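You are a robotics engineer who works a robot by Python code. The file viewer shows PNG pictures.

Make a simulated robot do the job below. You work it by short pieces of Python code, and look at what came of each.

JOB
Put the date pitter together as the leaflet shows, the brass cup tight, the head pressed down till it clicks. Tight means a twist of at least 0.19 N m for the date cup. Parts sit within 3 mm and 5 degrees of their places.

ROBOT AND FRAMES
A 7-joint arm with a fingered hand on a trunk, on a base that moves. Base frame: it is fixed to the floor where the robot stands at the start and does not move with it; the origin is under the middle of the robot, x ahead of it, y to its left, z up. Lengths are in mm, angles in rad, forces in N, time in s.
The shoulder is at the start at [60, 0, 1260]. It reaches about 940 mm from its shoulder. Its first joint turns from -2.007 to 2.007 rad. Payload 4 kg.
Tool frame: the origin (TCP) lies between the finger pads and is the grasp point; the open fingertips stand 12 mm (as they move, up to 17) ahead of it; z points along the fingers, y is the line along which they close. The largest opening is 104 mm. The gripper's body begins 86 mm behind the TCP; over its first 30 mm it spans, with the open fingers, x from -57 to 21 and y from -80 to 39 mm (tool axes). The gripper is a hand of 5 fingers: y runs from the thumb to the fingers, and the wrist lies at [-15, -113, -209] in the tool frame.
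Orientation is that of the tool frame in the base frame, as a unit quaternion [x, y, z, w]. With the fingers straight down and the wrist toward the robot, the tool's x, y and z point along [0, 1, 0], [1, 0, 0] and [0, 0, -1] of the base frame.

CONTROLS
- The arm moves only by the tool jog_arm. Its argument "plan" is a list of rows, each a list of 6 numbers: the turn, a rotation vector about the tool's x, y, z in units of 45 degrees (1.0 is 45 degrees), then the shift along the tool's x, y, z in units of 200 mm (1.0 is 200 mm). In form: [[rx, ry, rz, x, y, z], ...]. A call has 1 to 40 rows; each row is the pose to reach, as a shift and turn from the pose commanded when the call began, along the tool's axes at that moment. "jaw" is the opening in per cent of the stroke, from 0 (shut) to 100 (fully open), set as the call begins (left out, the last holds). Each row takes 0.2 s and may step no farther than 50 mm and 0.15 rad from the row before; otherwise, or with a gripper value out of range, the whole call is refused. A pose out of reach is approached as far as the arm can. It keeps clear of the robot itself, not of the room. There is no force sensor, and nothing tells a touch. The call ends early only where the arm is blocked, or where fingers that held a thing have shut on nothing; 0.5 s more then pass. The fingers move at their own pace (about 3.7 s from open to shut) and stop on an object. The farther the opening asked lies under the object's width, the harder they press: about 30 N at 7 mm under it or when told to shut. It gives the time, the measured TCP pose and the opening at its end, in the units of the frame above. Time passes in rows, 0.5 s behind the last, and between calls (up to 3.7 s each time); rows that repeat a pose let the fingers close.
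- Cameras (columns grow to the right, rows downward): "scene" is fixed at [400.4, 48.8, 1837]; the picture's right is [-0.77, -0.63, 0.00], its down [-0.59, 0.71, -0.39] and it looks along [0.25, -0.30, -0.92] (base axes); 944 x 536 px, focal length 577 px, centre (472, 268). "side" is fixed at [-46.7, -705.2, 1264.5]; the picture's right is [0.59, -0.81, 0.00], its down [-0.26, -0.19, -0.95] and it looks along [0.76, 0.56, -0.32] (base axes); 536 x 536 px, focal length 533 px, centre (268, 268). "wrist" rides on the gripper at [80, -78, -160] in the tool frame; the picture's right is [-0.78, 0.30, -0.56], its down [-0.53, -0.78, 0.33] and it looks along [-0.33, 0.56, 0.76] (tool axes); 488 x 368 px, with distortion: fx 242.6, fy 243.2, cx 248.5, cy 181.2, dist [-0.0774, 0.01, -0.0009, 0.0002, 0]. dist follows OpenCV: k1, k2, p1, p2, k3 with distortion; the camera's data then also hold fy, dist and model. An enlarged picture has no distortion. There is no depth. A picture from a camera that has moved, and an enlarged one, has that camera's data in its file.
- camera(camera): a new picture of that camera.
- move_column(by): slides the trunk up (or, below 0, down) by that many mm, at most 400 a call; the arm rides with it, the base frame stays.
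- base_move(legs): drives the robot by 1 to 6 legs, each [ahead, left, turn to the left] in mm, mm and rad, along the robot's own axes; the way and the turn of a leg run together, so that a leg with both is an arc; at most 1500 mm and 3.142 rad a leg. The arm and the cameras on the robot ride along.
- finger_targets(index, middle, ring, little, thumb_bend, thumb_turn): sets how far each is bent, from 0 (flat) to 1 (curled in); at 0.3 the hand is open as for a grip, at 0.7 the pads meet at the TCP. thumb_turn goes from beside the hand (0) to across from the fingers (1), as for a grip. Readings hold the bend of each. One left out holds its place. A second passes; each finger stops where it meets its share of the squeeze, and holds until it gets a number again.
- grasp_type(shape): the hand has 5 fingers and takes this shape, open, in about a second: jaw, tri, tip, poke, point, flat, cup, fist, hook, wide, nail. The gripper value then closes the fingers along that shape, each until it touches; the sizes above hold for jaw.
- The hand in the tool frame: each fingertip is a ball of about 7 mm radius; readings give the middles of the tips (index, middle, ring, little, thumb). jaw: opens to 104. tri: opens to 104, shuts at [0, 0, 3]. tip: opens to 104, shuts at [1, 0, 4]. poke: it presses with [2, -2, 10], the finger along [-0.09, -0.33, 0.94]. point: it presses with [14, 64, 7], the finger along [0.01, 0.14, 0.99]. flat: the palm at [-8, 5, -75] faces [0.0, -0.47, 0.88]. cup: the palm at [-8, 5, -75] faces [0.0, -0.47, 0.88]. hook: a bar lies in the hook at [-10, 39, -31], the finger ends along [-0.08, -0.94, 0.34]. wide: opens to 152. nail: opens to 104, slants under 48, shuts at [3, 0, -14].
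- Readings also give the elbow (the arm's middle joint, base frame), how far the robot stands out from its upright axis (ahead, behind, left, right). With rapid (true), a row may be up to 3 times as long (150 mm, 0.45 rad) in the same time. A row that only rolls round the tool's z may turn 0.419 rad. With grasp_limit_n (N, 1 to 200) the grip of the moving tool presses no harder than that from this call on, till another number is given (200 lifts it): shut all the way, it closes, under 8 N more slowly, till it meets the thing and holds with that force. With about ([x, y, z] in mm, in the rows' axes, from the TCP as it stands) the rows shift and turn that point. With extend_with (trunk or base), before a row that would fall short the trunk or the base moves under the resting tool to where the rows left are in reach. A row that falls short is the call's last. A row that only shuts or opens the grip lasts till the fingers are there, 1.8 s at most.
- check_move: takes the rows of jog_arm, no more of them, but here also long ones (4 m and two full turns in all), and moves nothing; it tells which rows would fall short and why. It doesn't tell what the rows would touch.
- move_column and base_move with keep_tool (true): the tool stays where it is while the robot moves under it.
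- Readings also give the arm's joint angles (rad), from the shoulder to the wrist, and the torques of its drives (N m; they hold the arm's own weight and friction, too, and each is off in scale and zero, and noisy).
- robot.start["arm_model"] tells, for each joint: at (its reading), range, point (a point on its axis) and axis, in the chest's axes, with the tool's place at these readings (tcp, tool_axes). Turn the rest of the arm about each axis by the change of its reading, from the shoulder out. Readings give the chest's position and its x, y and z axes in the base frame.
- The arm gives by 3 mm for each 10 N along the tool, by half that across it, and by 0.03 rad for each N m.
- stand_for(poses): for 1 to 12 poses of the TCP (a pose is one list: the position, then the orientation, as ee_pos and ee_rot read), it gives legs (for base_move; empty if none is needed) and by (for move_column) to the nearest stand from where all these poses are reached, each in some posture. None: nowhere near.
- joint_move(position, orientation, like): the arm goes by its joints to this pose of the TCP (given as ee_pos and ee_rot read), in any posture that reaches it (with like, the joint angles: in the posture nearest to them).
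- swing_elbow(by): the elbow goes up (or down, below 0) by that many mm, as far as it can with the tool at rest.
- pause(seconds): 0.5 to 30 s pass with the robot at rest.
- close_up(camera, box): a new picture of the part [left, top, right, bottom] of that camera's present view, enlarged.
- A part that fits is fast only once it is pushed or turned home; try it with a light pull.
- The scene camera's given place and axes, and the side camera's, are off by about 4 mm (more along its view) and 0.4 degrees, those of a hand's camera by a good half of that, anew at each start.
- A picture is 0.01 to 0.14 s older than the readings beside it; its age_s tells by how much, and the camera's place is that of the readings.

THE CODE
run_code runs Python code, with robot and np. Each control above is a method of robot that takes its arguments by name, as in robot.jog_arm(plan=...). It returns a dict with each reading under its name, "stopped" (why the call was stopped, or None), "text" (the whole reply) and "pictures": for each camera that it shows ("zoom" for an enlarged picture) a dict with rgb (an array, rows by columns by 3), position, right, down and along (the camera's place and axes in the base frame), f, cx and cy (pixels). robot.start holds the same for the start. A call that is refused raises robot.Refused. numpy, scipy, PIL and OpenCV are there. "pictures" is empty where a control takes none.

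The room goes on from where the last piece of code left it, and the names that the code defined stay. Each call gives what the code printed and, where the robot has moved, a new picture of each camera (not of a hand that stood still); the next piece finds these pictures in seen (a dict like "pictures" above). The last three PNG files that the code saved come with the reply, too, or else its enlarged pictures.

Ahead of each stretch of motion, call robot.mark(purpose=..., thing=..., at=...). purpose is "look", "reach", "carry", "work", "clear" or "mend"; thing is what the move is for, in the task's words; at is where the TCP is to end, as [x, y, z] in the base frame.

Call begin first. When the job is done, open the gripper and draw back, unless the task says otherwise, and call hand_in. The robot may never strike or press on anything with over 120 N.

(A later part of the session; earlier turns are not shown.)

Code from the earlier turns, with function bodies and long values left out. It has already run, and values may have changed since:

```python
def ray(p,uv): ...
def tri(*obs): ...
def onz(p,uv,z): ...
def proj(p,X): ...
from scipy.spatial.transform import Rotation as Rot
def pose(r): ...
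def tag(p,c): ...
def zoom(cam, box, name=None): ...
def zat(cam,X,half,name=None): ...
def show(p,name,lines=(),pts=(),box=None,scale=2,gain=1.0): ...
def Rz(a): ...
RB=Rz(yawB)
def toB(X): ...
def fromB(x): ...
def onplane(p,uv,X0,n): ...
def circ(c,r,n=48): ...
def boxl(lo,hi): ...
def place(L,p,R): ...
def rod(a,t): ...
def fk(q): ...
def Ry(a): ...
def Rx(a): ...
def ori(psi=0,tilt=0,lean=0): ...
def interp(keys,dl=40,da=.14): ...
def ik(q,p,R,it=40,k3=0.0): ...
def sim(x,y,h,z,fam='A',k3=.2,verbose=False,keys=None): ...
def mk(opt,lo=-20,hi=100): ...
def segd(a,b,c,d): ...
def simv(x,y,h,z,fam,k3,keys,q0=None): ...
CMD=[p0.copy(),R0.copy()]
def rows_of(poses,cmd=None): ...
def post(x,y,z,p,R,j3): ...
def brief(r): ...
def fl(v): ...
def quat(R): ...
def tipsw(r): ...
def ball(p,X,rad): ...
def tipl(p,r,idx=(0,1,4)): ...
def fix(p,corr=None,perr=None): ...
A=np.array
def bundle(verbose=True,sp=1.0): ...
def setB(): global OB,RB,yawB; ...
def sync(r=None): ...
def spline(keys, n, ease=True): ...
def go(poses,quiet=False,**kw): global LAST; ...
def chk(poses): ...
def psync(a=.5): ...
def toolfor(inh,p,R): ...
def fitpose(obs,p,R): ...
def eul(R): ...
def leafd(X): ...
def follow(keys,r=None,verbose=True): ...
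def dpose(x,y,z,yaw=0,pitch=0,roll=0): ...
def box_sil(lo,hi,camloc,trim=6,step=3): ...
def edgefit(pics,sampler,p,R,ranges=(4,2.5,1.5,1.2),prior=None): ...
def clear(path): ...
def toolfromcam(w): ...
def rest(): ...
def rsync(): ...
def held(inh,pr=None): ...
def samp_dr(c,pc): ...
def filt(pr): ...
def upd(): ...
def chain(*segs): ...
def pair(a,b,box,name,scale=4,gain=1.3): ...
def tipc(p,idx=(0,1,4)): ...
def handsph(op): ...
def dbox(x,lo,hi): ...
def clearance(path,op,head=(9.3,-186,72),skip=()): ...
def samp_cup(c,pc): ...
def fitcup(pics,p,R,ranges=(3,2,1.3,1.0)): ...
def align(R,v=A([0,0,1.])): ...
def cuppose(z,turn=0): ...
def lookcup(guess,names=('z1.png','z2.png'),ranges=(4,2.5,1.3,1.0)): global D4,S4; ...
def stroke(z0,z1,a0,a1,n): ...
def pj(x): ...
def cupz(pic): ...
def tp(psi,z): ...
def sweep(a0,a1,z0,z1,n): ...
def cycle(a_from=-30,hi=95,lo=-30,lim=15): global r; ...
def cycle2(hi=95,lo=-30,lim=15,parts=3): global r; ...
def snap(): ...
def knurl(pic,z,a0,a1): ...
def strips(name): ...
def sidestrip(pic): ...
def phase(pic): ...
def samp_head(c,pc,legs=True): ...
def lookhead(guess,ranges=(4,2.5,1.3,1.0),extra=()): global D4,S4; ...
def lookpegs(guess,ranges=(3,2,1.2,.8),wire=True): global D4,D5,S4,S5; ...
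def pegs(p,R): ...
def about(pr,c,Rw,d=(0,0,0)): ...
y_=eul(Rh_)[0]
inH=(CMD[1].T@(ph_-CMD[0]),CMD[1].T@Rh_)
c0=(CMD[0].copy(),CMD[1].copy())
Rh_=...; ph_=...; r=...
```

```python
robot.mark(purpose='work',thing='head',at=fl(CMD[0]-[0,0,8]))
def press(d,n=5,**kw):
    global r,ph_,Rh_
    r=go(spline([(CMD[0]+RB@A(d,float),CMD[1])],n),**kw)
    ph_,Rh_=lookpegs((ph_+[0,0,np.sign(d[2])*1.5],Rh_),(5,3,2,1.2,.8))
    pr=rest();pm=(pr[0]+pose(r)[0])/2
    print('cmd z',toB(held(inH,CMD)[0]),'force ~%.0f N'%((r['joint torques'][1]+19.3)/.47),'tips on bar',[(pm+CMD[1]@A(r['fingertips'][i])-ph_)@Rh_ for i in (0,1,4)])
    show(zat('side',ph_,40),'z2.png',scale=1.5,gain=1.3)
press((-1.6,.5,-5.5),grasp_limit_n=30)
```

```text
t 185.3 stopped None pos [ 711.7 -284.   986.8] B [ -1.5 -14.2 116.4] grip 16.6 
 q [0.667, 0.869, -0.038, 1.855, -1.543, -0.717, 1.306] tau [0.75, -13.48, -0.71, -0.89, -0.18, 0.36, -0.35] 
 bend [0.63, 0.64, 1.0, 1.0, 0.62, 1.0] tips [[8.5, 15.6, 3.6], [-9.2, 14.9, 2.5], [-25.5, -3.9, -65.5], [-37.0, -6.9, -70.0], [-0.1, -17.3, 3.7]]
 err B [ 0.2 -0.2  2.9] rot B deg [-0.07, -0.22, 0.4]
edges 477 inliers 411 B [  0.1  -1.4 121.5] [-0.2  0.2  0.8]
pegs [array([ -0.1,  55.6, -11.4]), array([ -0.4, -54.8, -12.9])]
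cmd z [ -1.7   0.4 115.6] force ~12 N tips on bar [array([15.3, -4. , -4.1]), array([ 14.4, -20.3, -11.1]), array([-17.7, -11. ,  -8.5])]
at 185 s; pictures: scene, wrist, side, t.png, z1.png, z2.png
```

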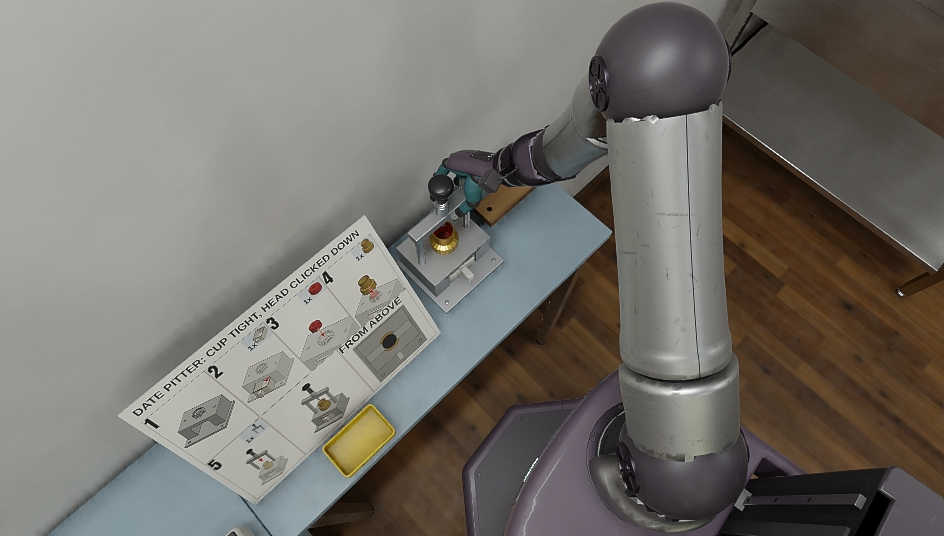

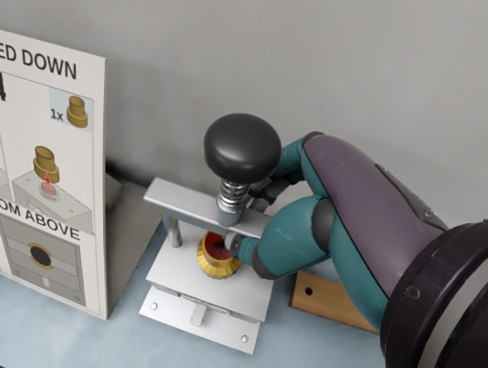

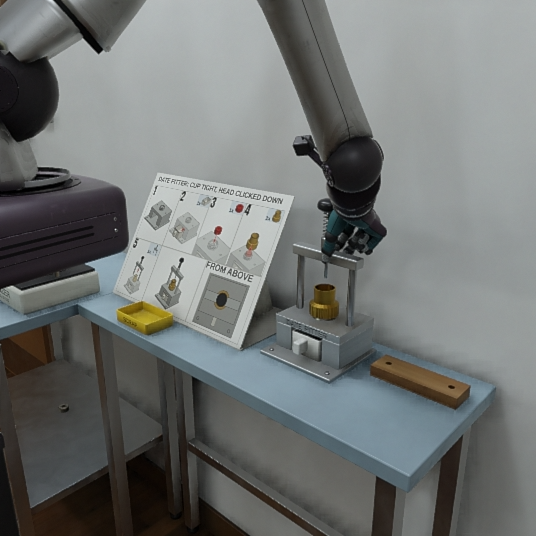

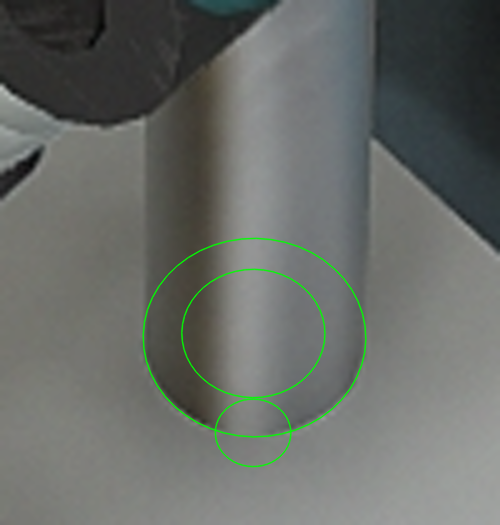

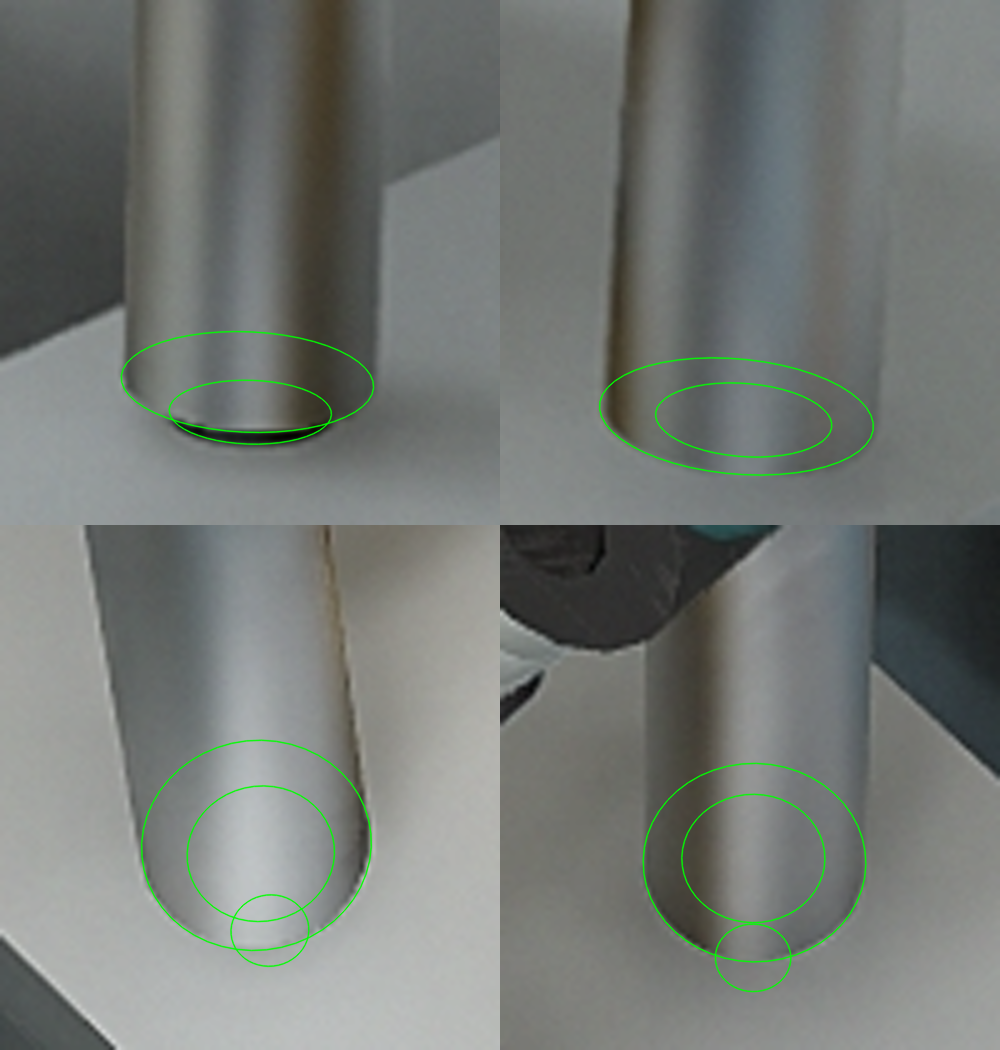

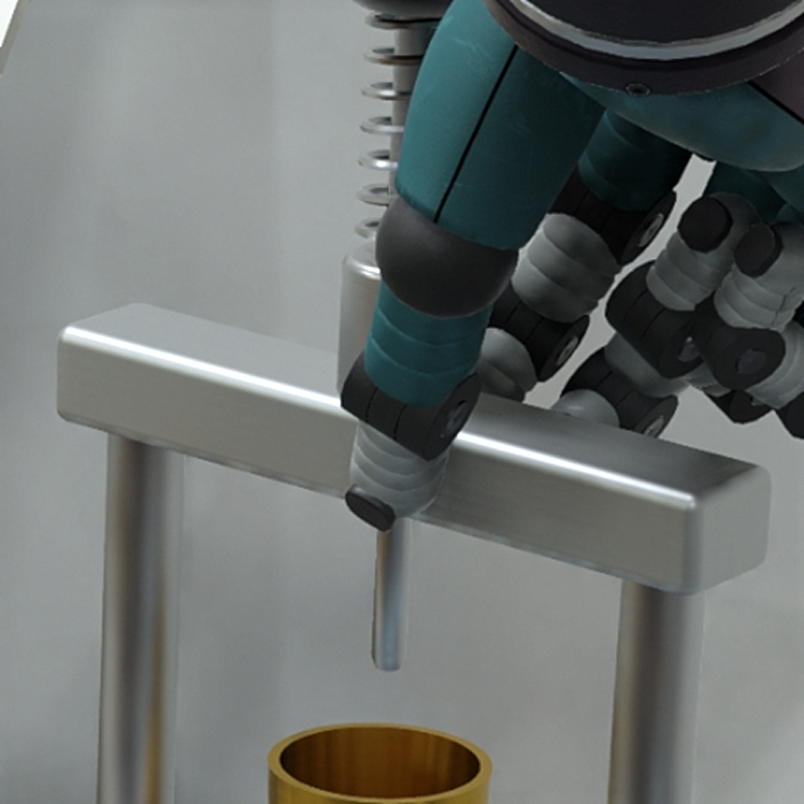

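```python
print(toB(CMD[0]), ph_, eul(Rh_))
```

```text
[ -1.7 -14.  113.6] [ 714.7 -271.5  991.9] [-0.2  0.2  0.8]
at 185 s; pictures: none, as the robot has not moved
```

```python
robot.mark(purpose='work',thing='head',at=(CMD[0]+RB@A([0,2,-3.5])).tolist())
press((0,2,-3.5))
```

```text
t 186.6 stopped None pos [ 711.9 -281.4  985.9] B [ -1.5 -11.6 115.5] grip 16.6 
 q [0.665, 0.873, -0.037, 1.859, -1.532, -0.714, 1.295] tau [0.0, -12.26, -0.64, 0.81, -0.5, 0.88, -0.44] 
 bend [0.63, 0.64, 1.0, 1.0, 0.62, 1.0] tips [[8.5, 15.6, 3.6], [-9.2, 14.9, 2.5], [-25.5, -3.9, -65.5], [-37.0, -6.9, -70.0], [-0.1, -17.3, 3.7]]
 err B [0.2 0.4 5.5] rot B deg [-0.15, -0.27, 0.22]
edges 478 inliers 398 B [ -0.    0.6 120.5] [-0.1  0.  -0.1]
pegs [array([ -0. ,  55.5, -13.3]), array([ -0.3, -54.9, -13.1])]
cmd z [ -1.7   2.4 112.1] force ~15 N tips on bar [array([15. , -3.9, -4.6]), array([ 14.1, -20. , -11.8]), array([-18. , -10.8,  -9. ])]
at 187 s; pictures: scene, wrist, side, t.png, z1.png, z2.png
```

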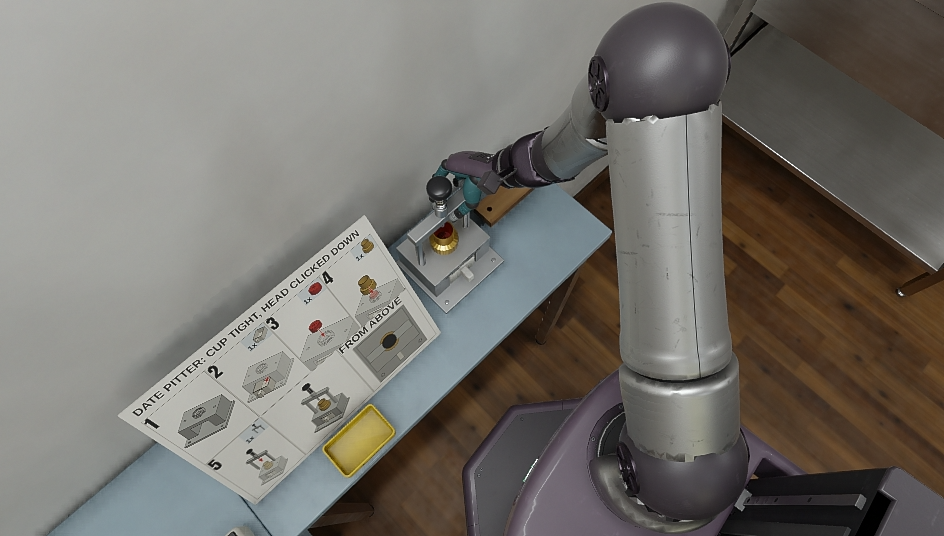

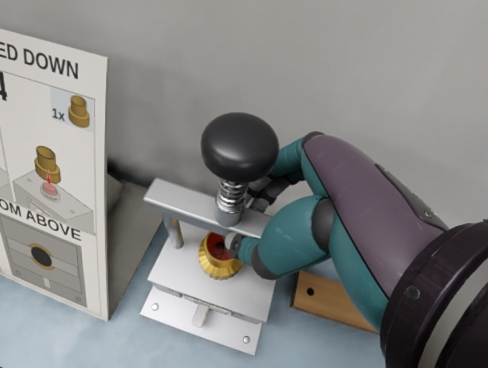

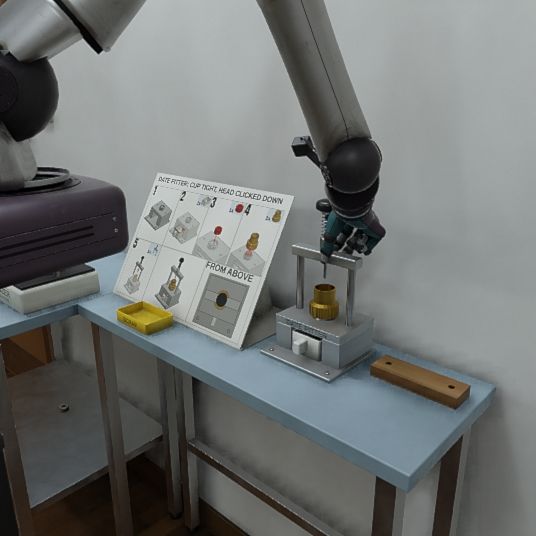

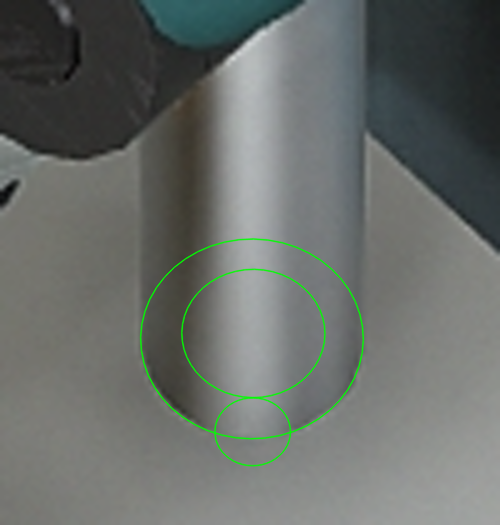

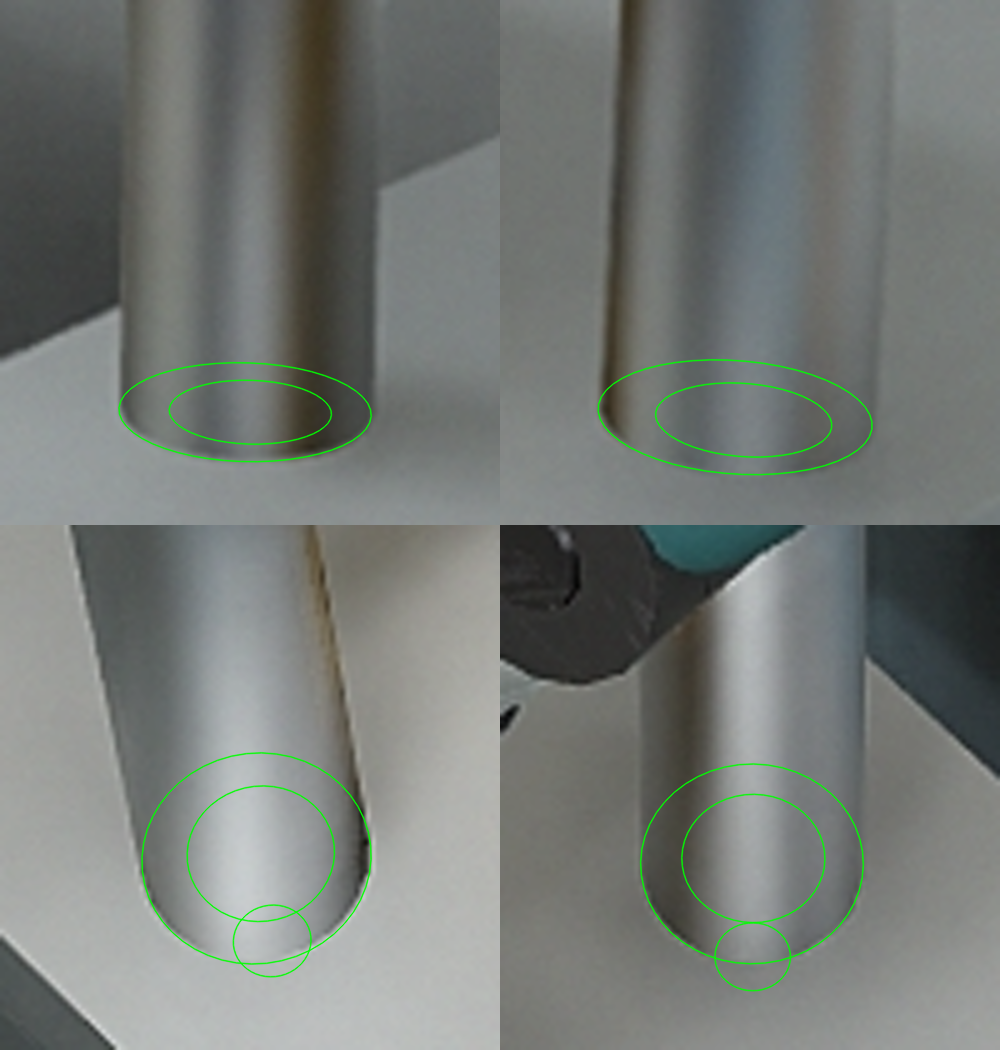

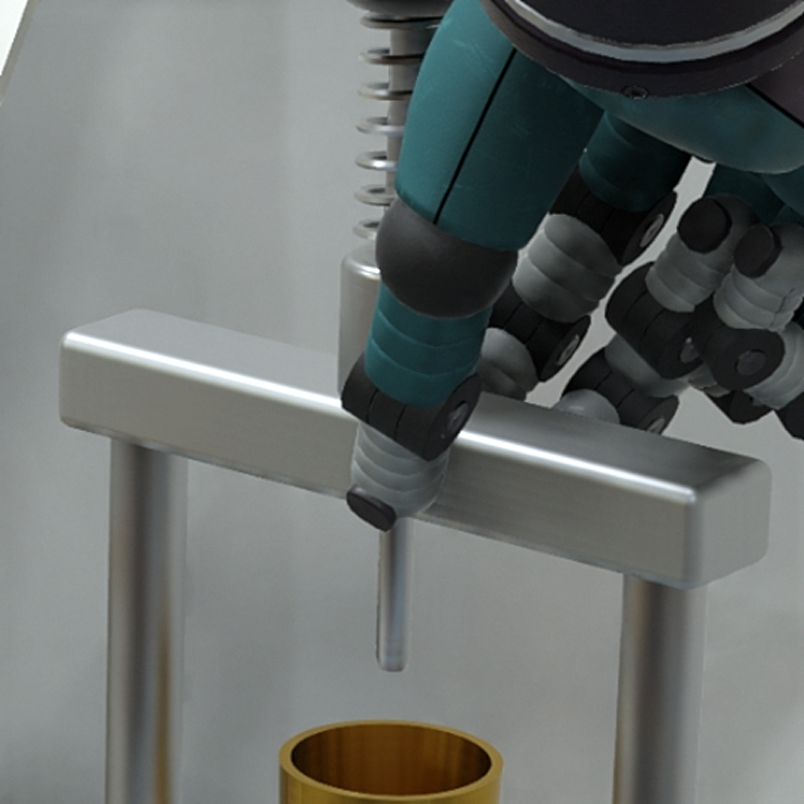

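```python
ph_,Rh_=lookpegs((ph_,Rh_),wire=False)
import os
```

```text
edges 485 inliers 414 B [ -0.    0.6 120.5] [-0.1  0.1 -0.1]
pegs [array([ -0.1,  55.5, -13.3]), array([ -0.3, -54.9, -13. ])]
at 187 s; pictures: t.png, z1.png
```

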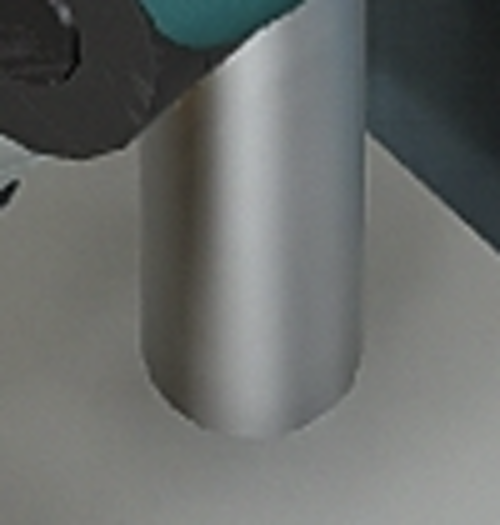

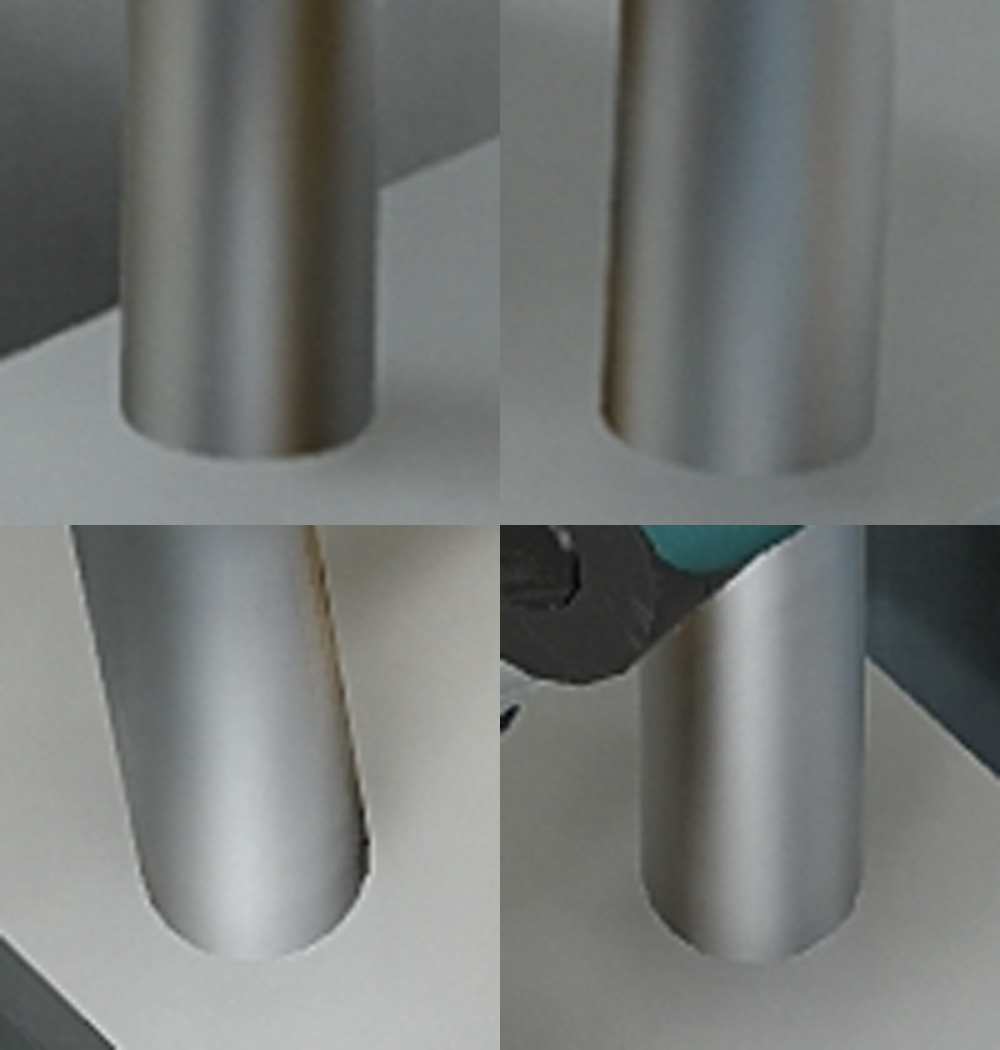

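```python
robot.mark(purpose='work',thing='head',at=(CMD[0]+RB@A([0,-0.5,-2.5])).tolist())
press((0,-0.5,-2.5),n=3)
```

```text
t 187.3 stopped None pos [ 711.9 -281.4  985.6] B [ -1.5 -11.6 115.2] grip 17.3 
 q [0.665, 0.874, -0.035, 1.859, -1.527, -0.716, 1.292] tau [0.28, -9.04, -1.27, 1.05, -0.81, 1.38, -0.51] 
 bend [0.63, 0.64, 1.0, 1.0, 0.62, 1.0] tips [[8.5, 15.6, 3.6], [-9.2, 14.9, 2.5], [-25.5, -3.9, -65.5], [-37.0, -6.9, -70.0], [-0.5, -15.7, 3.6]]
 err B [0.2 0.9 7.7] rot B deg [-0.2, -0.37, 0.28]
edges 479 inliers 412 B [  0.    0.7 120.5] [-0.2  0.1 -0.1]
pegs [array([ -0.1,  55.5, -13.3]), array([ -0.4, -54.9, -13.1])]
cmd z [ -1.7   1.9 109.6] force ~22 N tips on bar [array([15.1, -3.9, -4.3]), array([ 14.2, -20.1, -11.5]), array([-16.3, -11.3,  -8.8])]
at 187 s; pictures: scene, wrist, side, t.png, z1.png, z2.png
```

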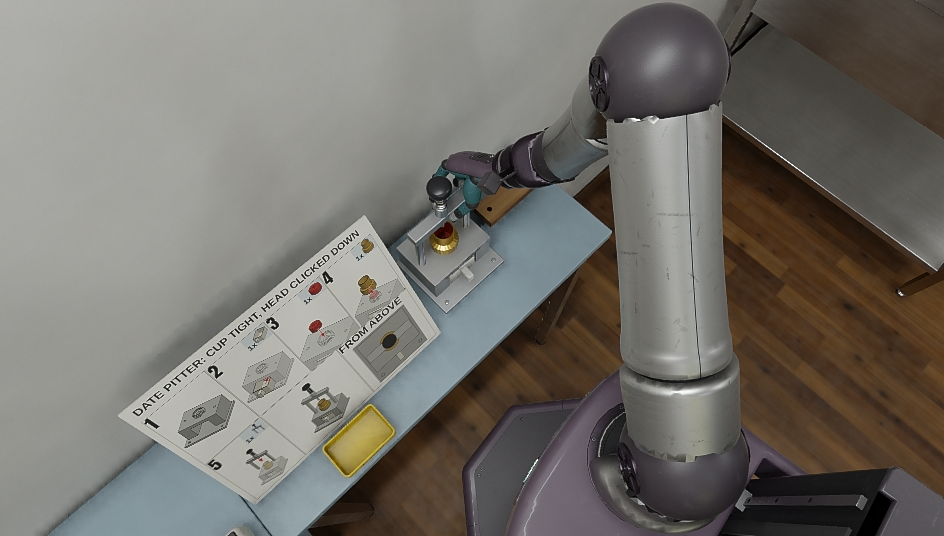

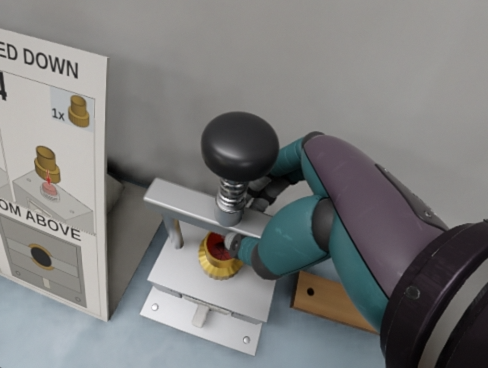

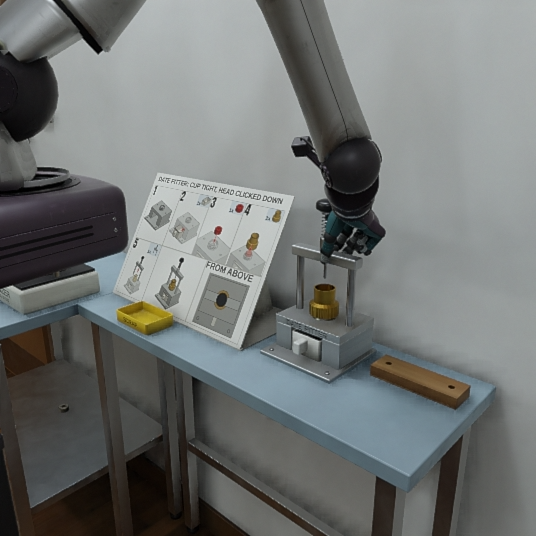

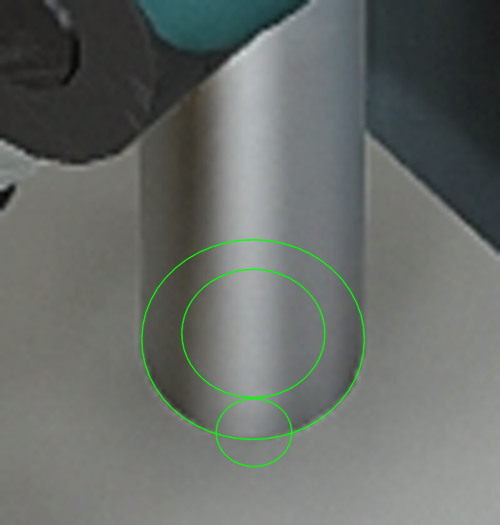

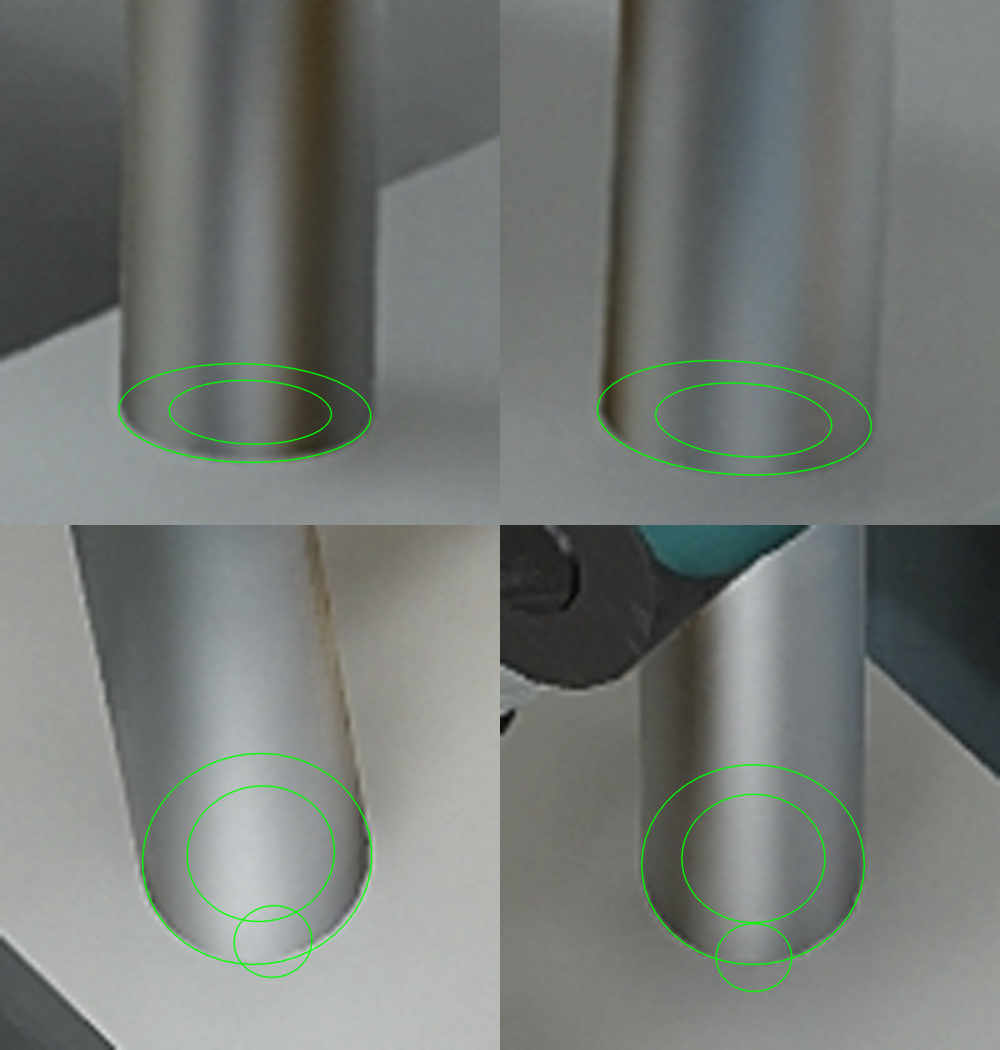

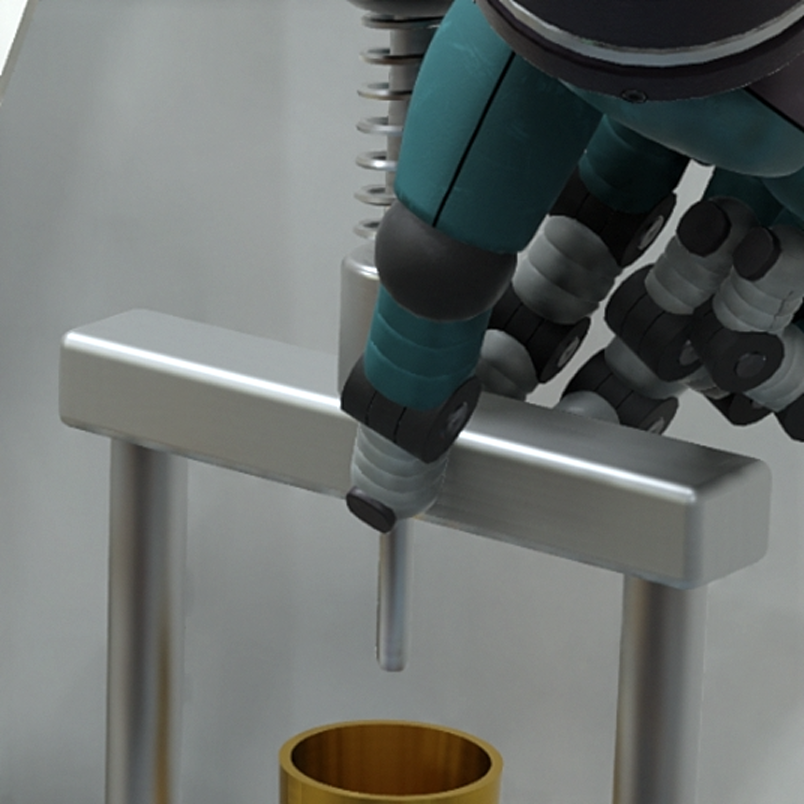

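```python
robot.mark(purpose='work',thing='head',at=(CMD[0]+RB@A([0,0.5,11.2])).tolist())
press((0,0.5,11.2),n=7)
```

```text
t 188.8 stopped None pos [ 711.3 -280.4  987.1] B [ -2.2 -10.6 116.7] grip 16.4 
 q [0.663, 0.86, -0.038, 1.873, -1.532, -0.71, 1.297] tau [0.19, -19.31, 1.18, -1.62, 0.29, -1.48, -0.04] 
 bend [0.64, 0.64, 1.0, 1.0, 0.62, 1.0] tips [[8.5, 15.6, 3.6], [-9.0, 16.5, 4.2], [-25.5, -3.9, -65.5], [-37.0, -6.9, -70.0], [-0.6, -17.1, 2.5]]
 err B [-0.5  1.3 -2. ] rot B deg [-0.32, 0.08, 0.14]
edges 483 inliers 411 B [ -2.    0.7 120.6] [-0.1 -0.8 -0.2]
pegs [array([  0.1,  55.5, -13.3]), array([ -0.2, -54.9, -13. ])]
cmd z [ -1.7   2.4 120.8] force ~-0 N tips on bar [array([16.2, -2.8, -3.2]), array([ 16.8, -18. , -11.8]), array([-16.7, -10.8,  -6.3])]
at 189 s; pictures: scene, wrist, side, t.png, z1.png, z2.png
```

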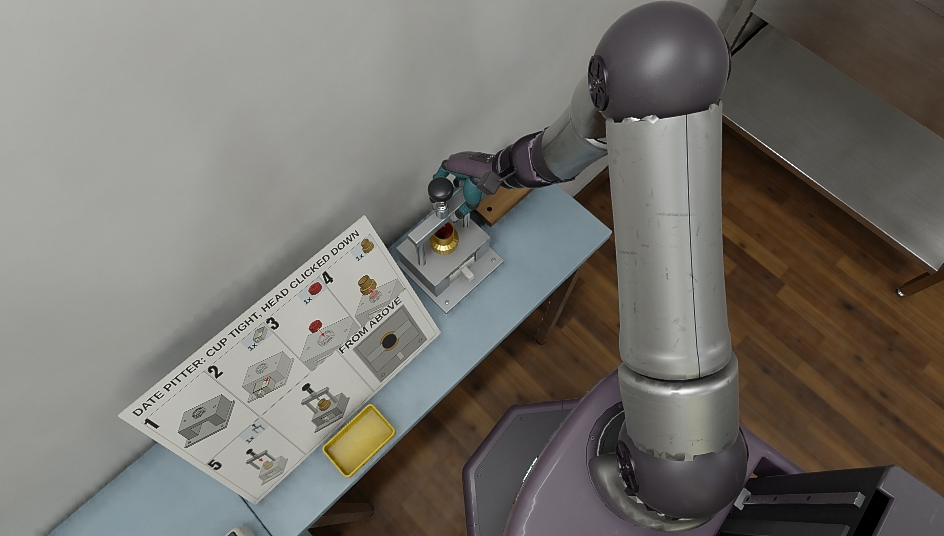

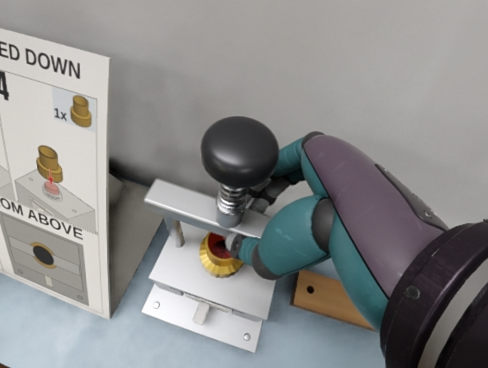

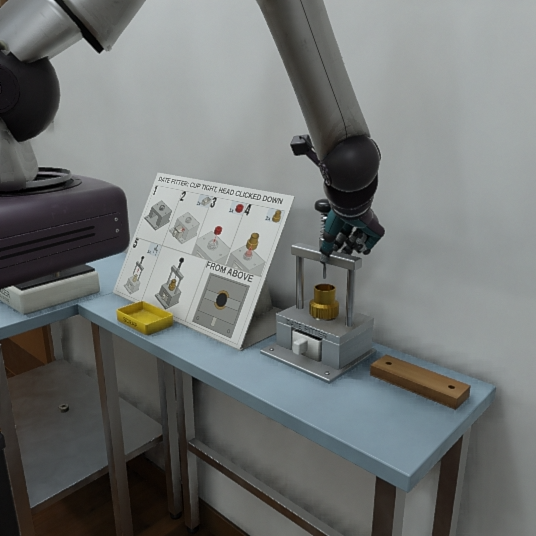

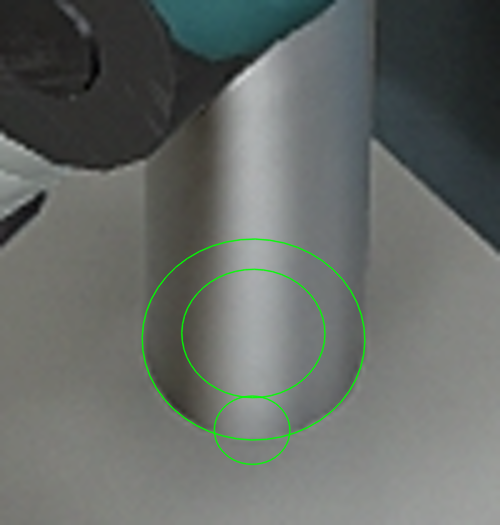

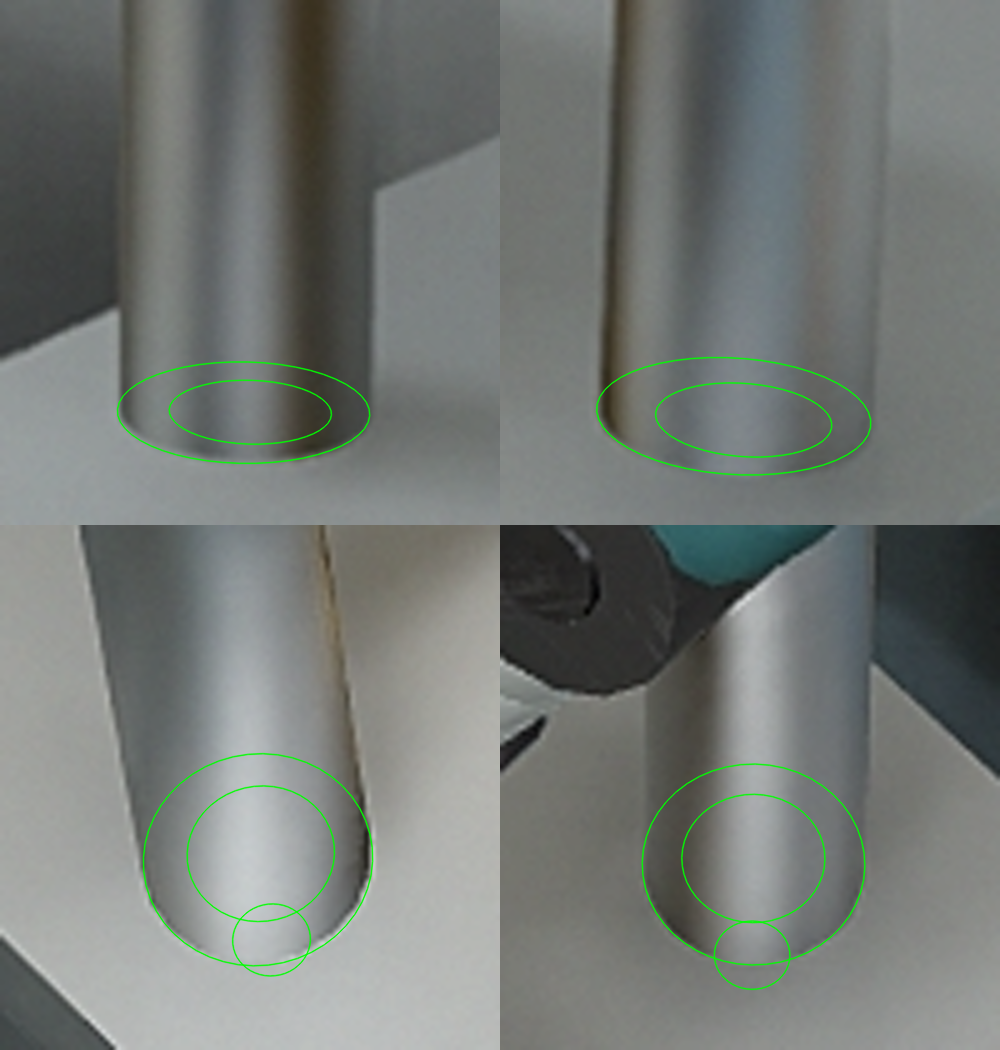

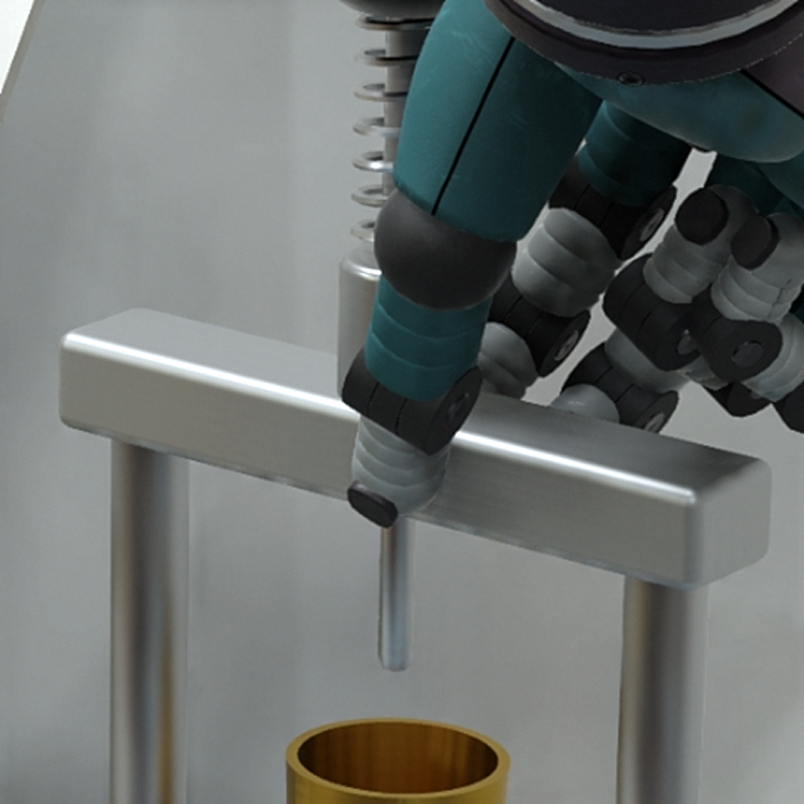

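```python
am=robot.start['arm_model']
def jacB(q,chest_axes):
    P=[A(p,float) for p in am['point']];Ax=[A(a,float) for a in am['axis']];T=A(am['tcp'],float)
    for i in range(7):
        Rm=Rot.from_rotvec(Ax[i]/np.linalg.norm(Ax[i])*(q[i]-am['at'][i])).as_matrix()
        for j in range(i+1,7):
            P[j]=P[i]+Rm@(P[j]-P[i]);Ax[j]=Rm@Ax[j]
        T=P[i]+Rm@(T-P[i])
    C=A(chest_axes).T
    J=np.array([np.r_[RB.T@C@np.cross(Ax[i],(T-P[i])/1000),RB.T@C@Ax[i]] for i in range(7)])
    return J
J=jacB(r['joint angles'],r['chest axes']);print(np.round(J,3).tolist())
t1=A([0.0, -12.26, -0.64, 0.81, -0.5, 0.88, -0.44]);t2=A([0.28, -9.04, -1.27, 1.05, -0.81, 1.38, -0.51]);t3=A(r['joint torques'])
for a,b in((t2,t1),(t3,t2),(t3,t1)):
    w,res,*_=np.linalg.lstsq(J,a-b,rcond=None);print(np.round(w,2).tolist(),np.round(J@w-(a-b),2).tolist())
    w,res,*_=np.linalg.lstsq(J[:,:3],a-b,rcond=None);print('  F only',np.round(w,2).tolist(),np.round(J[:,:3]@w-(a-b),2).tolist())
print(toB(rest()[0]),toB(CMD[0]))
```

```text
[[-0.114, -0.456, -0.0, -0.001, 0.0, -1.0], [-0.231, 0.141, -0.448, 0.521, 0.854, -0.0], [0.182, 0.472, 0.106, 0.648, -0.395, 0.652], [-0.419, 0.264, -0.179, 0.542, 0.84, -0.029], [0.14, -0.051, 0.062, 0.319, -0.237, -0.918], [-0.05, -0.181, -0.142, -0.756, 0.52, -0.397], [0.012, 0.027, 0.024, 0.614, 0.355, -0.705]]
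[2.52, -2.75, -8.06, 1.02, 0.06, 0.68] [0.01, -0.0, 0.01, -0.0, -0.0, 0.01, -0.0]
  F only [2.06, -0.49, -7.83] [-0.29, -0.26, -0.05, 0.17, 0.14, 0.59, -0.11]
[-3.68, 2.7, 24.44, -0.85, -0.12, -0.6] [-0.12, 0.0, -0.15, 0.0, 0.06, -0.09, 0.01]
  F only [-3.21, 0.75, 24.34] [0.11, 0.21, -0.1, -0.15, -0.08, -0.57, 0.1]
[-1.15, -0.06, 16.37, 0.17, -0.06, 0.08] [-0.11, 0.0, -0.14, 0.0, 0.06, -0.09, 0.01]
  F only [-1.15, 0.27, 16.51] [-0.18, -0.05, -0.16, 0.02, 0.06, 0.03, -0.01]
[ -0.9 -11.4 116.8] [ -1.7 -12.  118.8]
at 189 s; pictures: none, as the robot has not moved
```

```python
robot.mark(purpose='work',thing='head',at=(CMD[0]+RB@A([1.0,0,2.3])).tolist())
press((1.0,0,2.3),n=3)
t4=A(r['joint torques'])
w,*_=np.linalg.lstsq(J,t4-t3,rcond=None);print(np.round(w,2).tolist())
```

```text
t 189.7 stopped None pos [ 711.8 -280.4  987.4] B [ -1.7 -10.6 117. ] grip 16.2 
 q [0.661, 0.86, -0.038, 1.871, -1.534, -0.709, 1.3] tau [-0.36, -21.21, 1.65, -3.15, 0.61, -2.06, 0.12] 
 bend [0.64, 0.63, 1.0, 1.0, 0.62, 1.0] tips [[8.2, 15.6, 3.6], [-9.0, 16.5, 4.2], [-25.5, -3.9, -65.5], [-37.0, -6.9, -70.0], [-0.6, -17.1, 2.5]]
 err B [-1.   1.4 -4. ] rot B deg [-0.25, 0.16, 0.16]
edges 476 inliers 396 B [ -1.7   0.7 120.6] [-0.1 -0.7 -0.2]
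pegs [array([  0.1,  55.5, -13.2]), array([ -0.1, -54.9, -12.9])]
cmd z [ -0.7   2.4 123.1] force ~-4 N tips on bar [array([15.6, -3.3, -3.9]), array([ 16.2, -18.3, -12.4]), array([-17.2, -11. ,  -6.9])]
[2.99, -0.72, 3.86, 0.11, 0.66, 0.37]
at 190 s; pictures: scene, wrist, side, t.png, z1.png, z2.png
```

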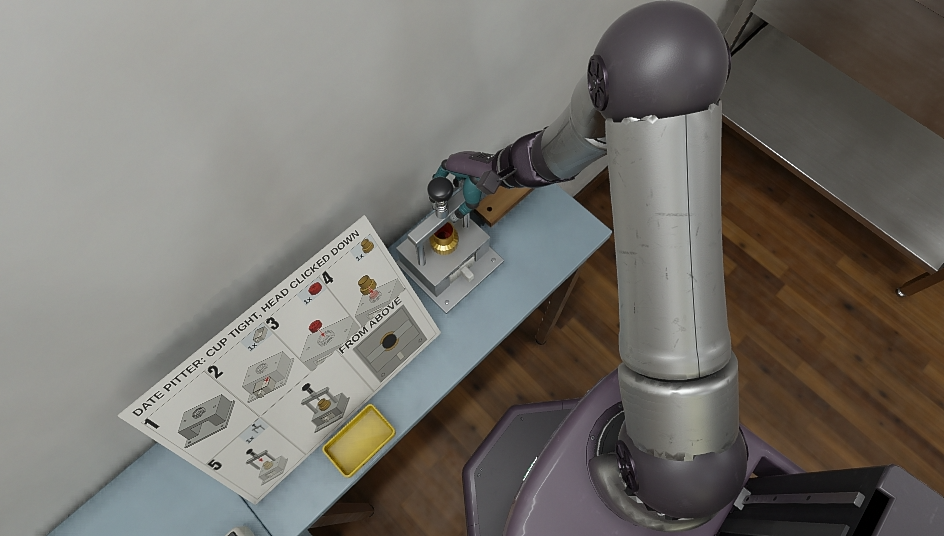

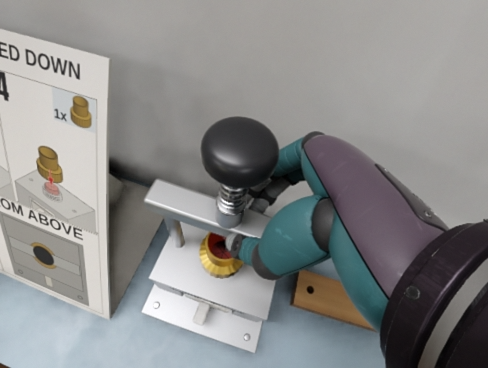

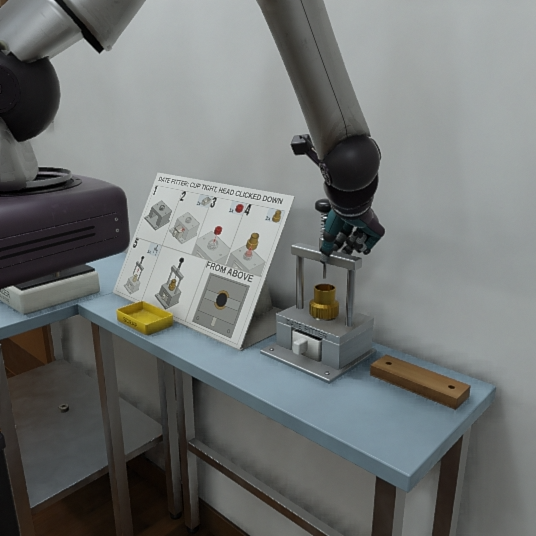

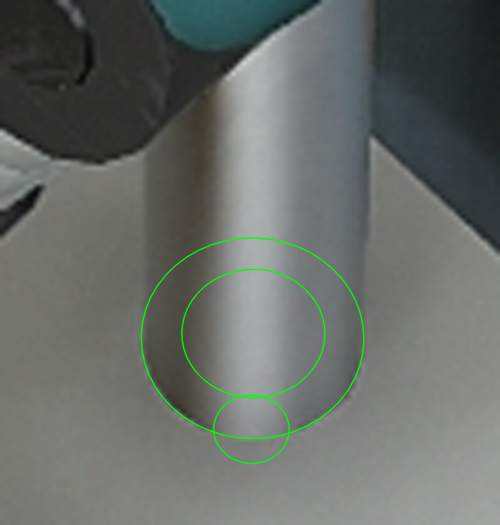

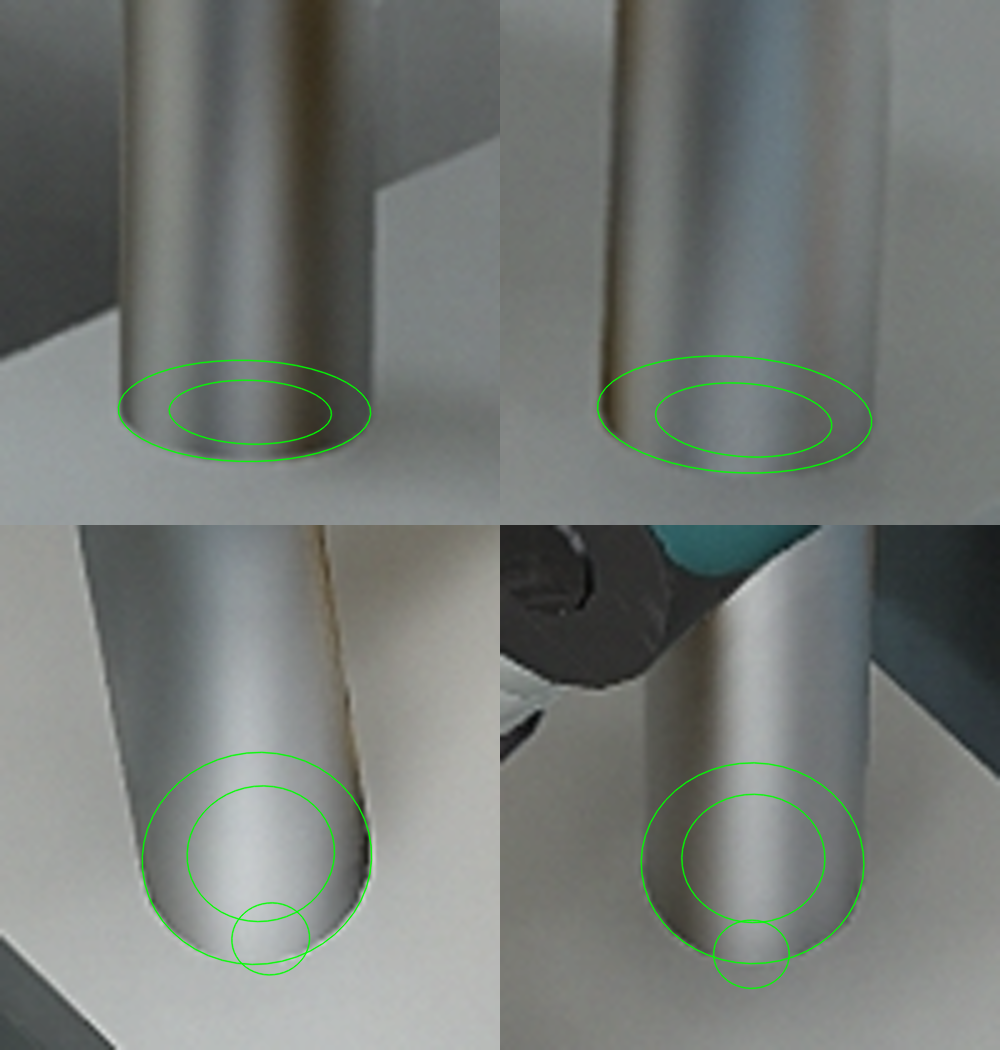

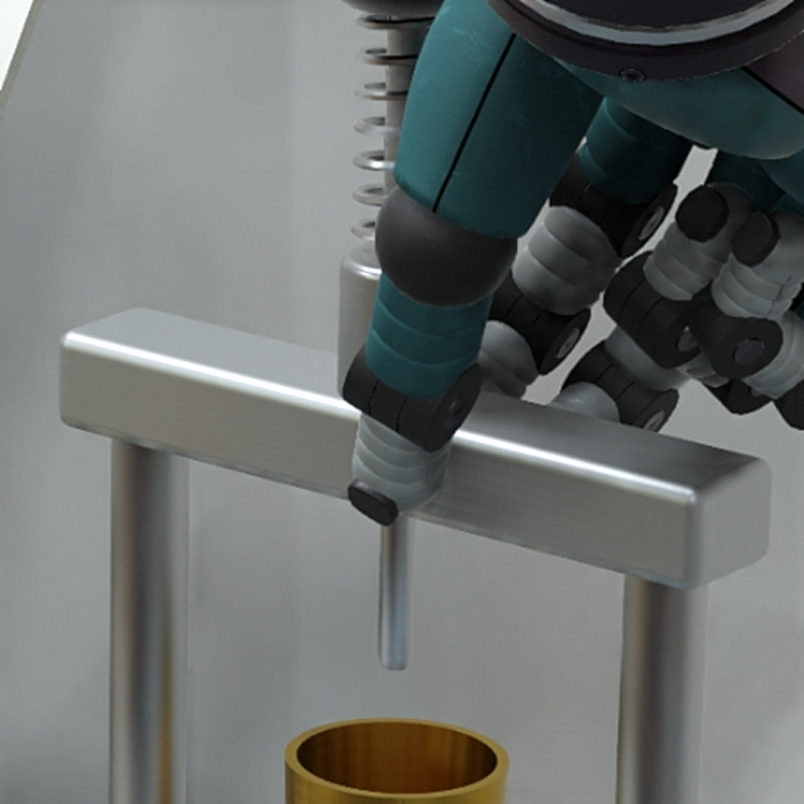

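```python
robot.mark(purpose='work',thing='head',at=(CMD[0]+RB@A([0.7,0,-5.5])).tolist())
press((0.7,0,-5.5),n=3)
t5=A(r['joint torques'])
```

```text
t 190.6 stopped None pos [ 712.  -281.4  986.7] B [ -1.4 -11.5 116.3] grip 16.2 
 q [0.66, 0.867, -0.038, 1.862, -1.534, -0.712, 1.3] tau [0.2, -16.13, 0.1, -1.98, 0.1, -0.72, -0.14] 
 bend [0.63, 0.64, 1.0, 1.0, 0.62, 1.0] tips [[8.2, 15.6, 3.6], [-9.0, 16.5, 4.2], [-25.5, -3.9, -65.5], [-37.0, -6.9, -70.0], [0.0, -17.5, 3.6]]
 err B [-1.4  0.4  0.8] rot B deg [-0.22, -0.05, 0.35]
edges 472 inliers 391 B [  0.3   0.8 120.6] [-0.2  0.2 -0.2]
pegs [array([ -0.1,  55.5, -13.3]), array([ -0.4, -54.9, -12.9])]
cmd z [  0.    2.4 117.6] force ~7 N tips on bar [array([15.8, -4.2, -4. ]), array([ 16.6, -19.1, -12.5]), array([-17.4, -10.8,  -8.3])]
at 191 s; pictures: scene, wrist, side, t.png, z1.png, z2.png
```

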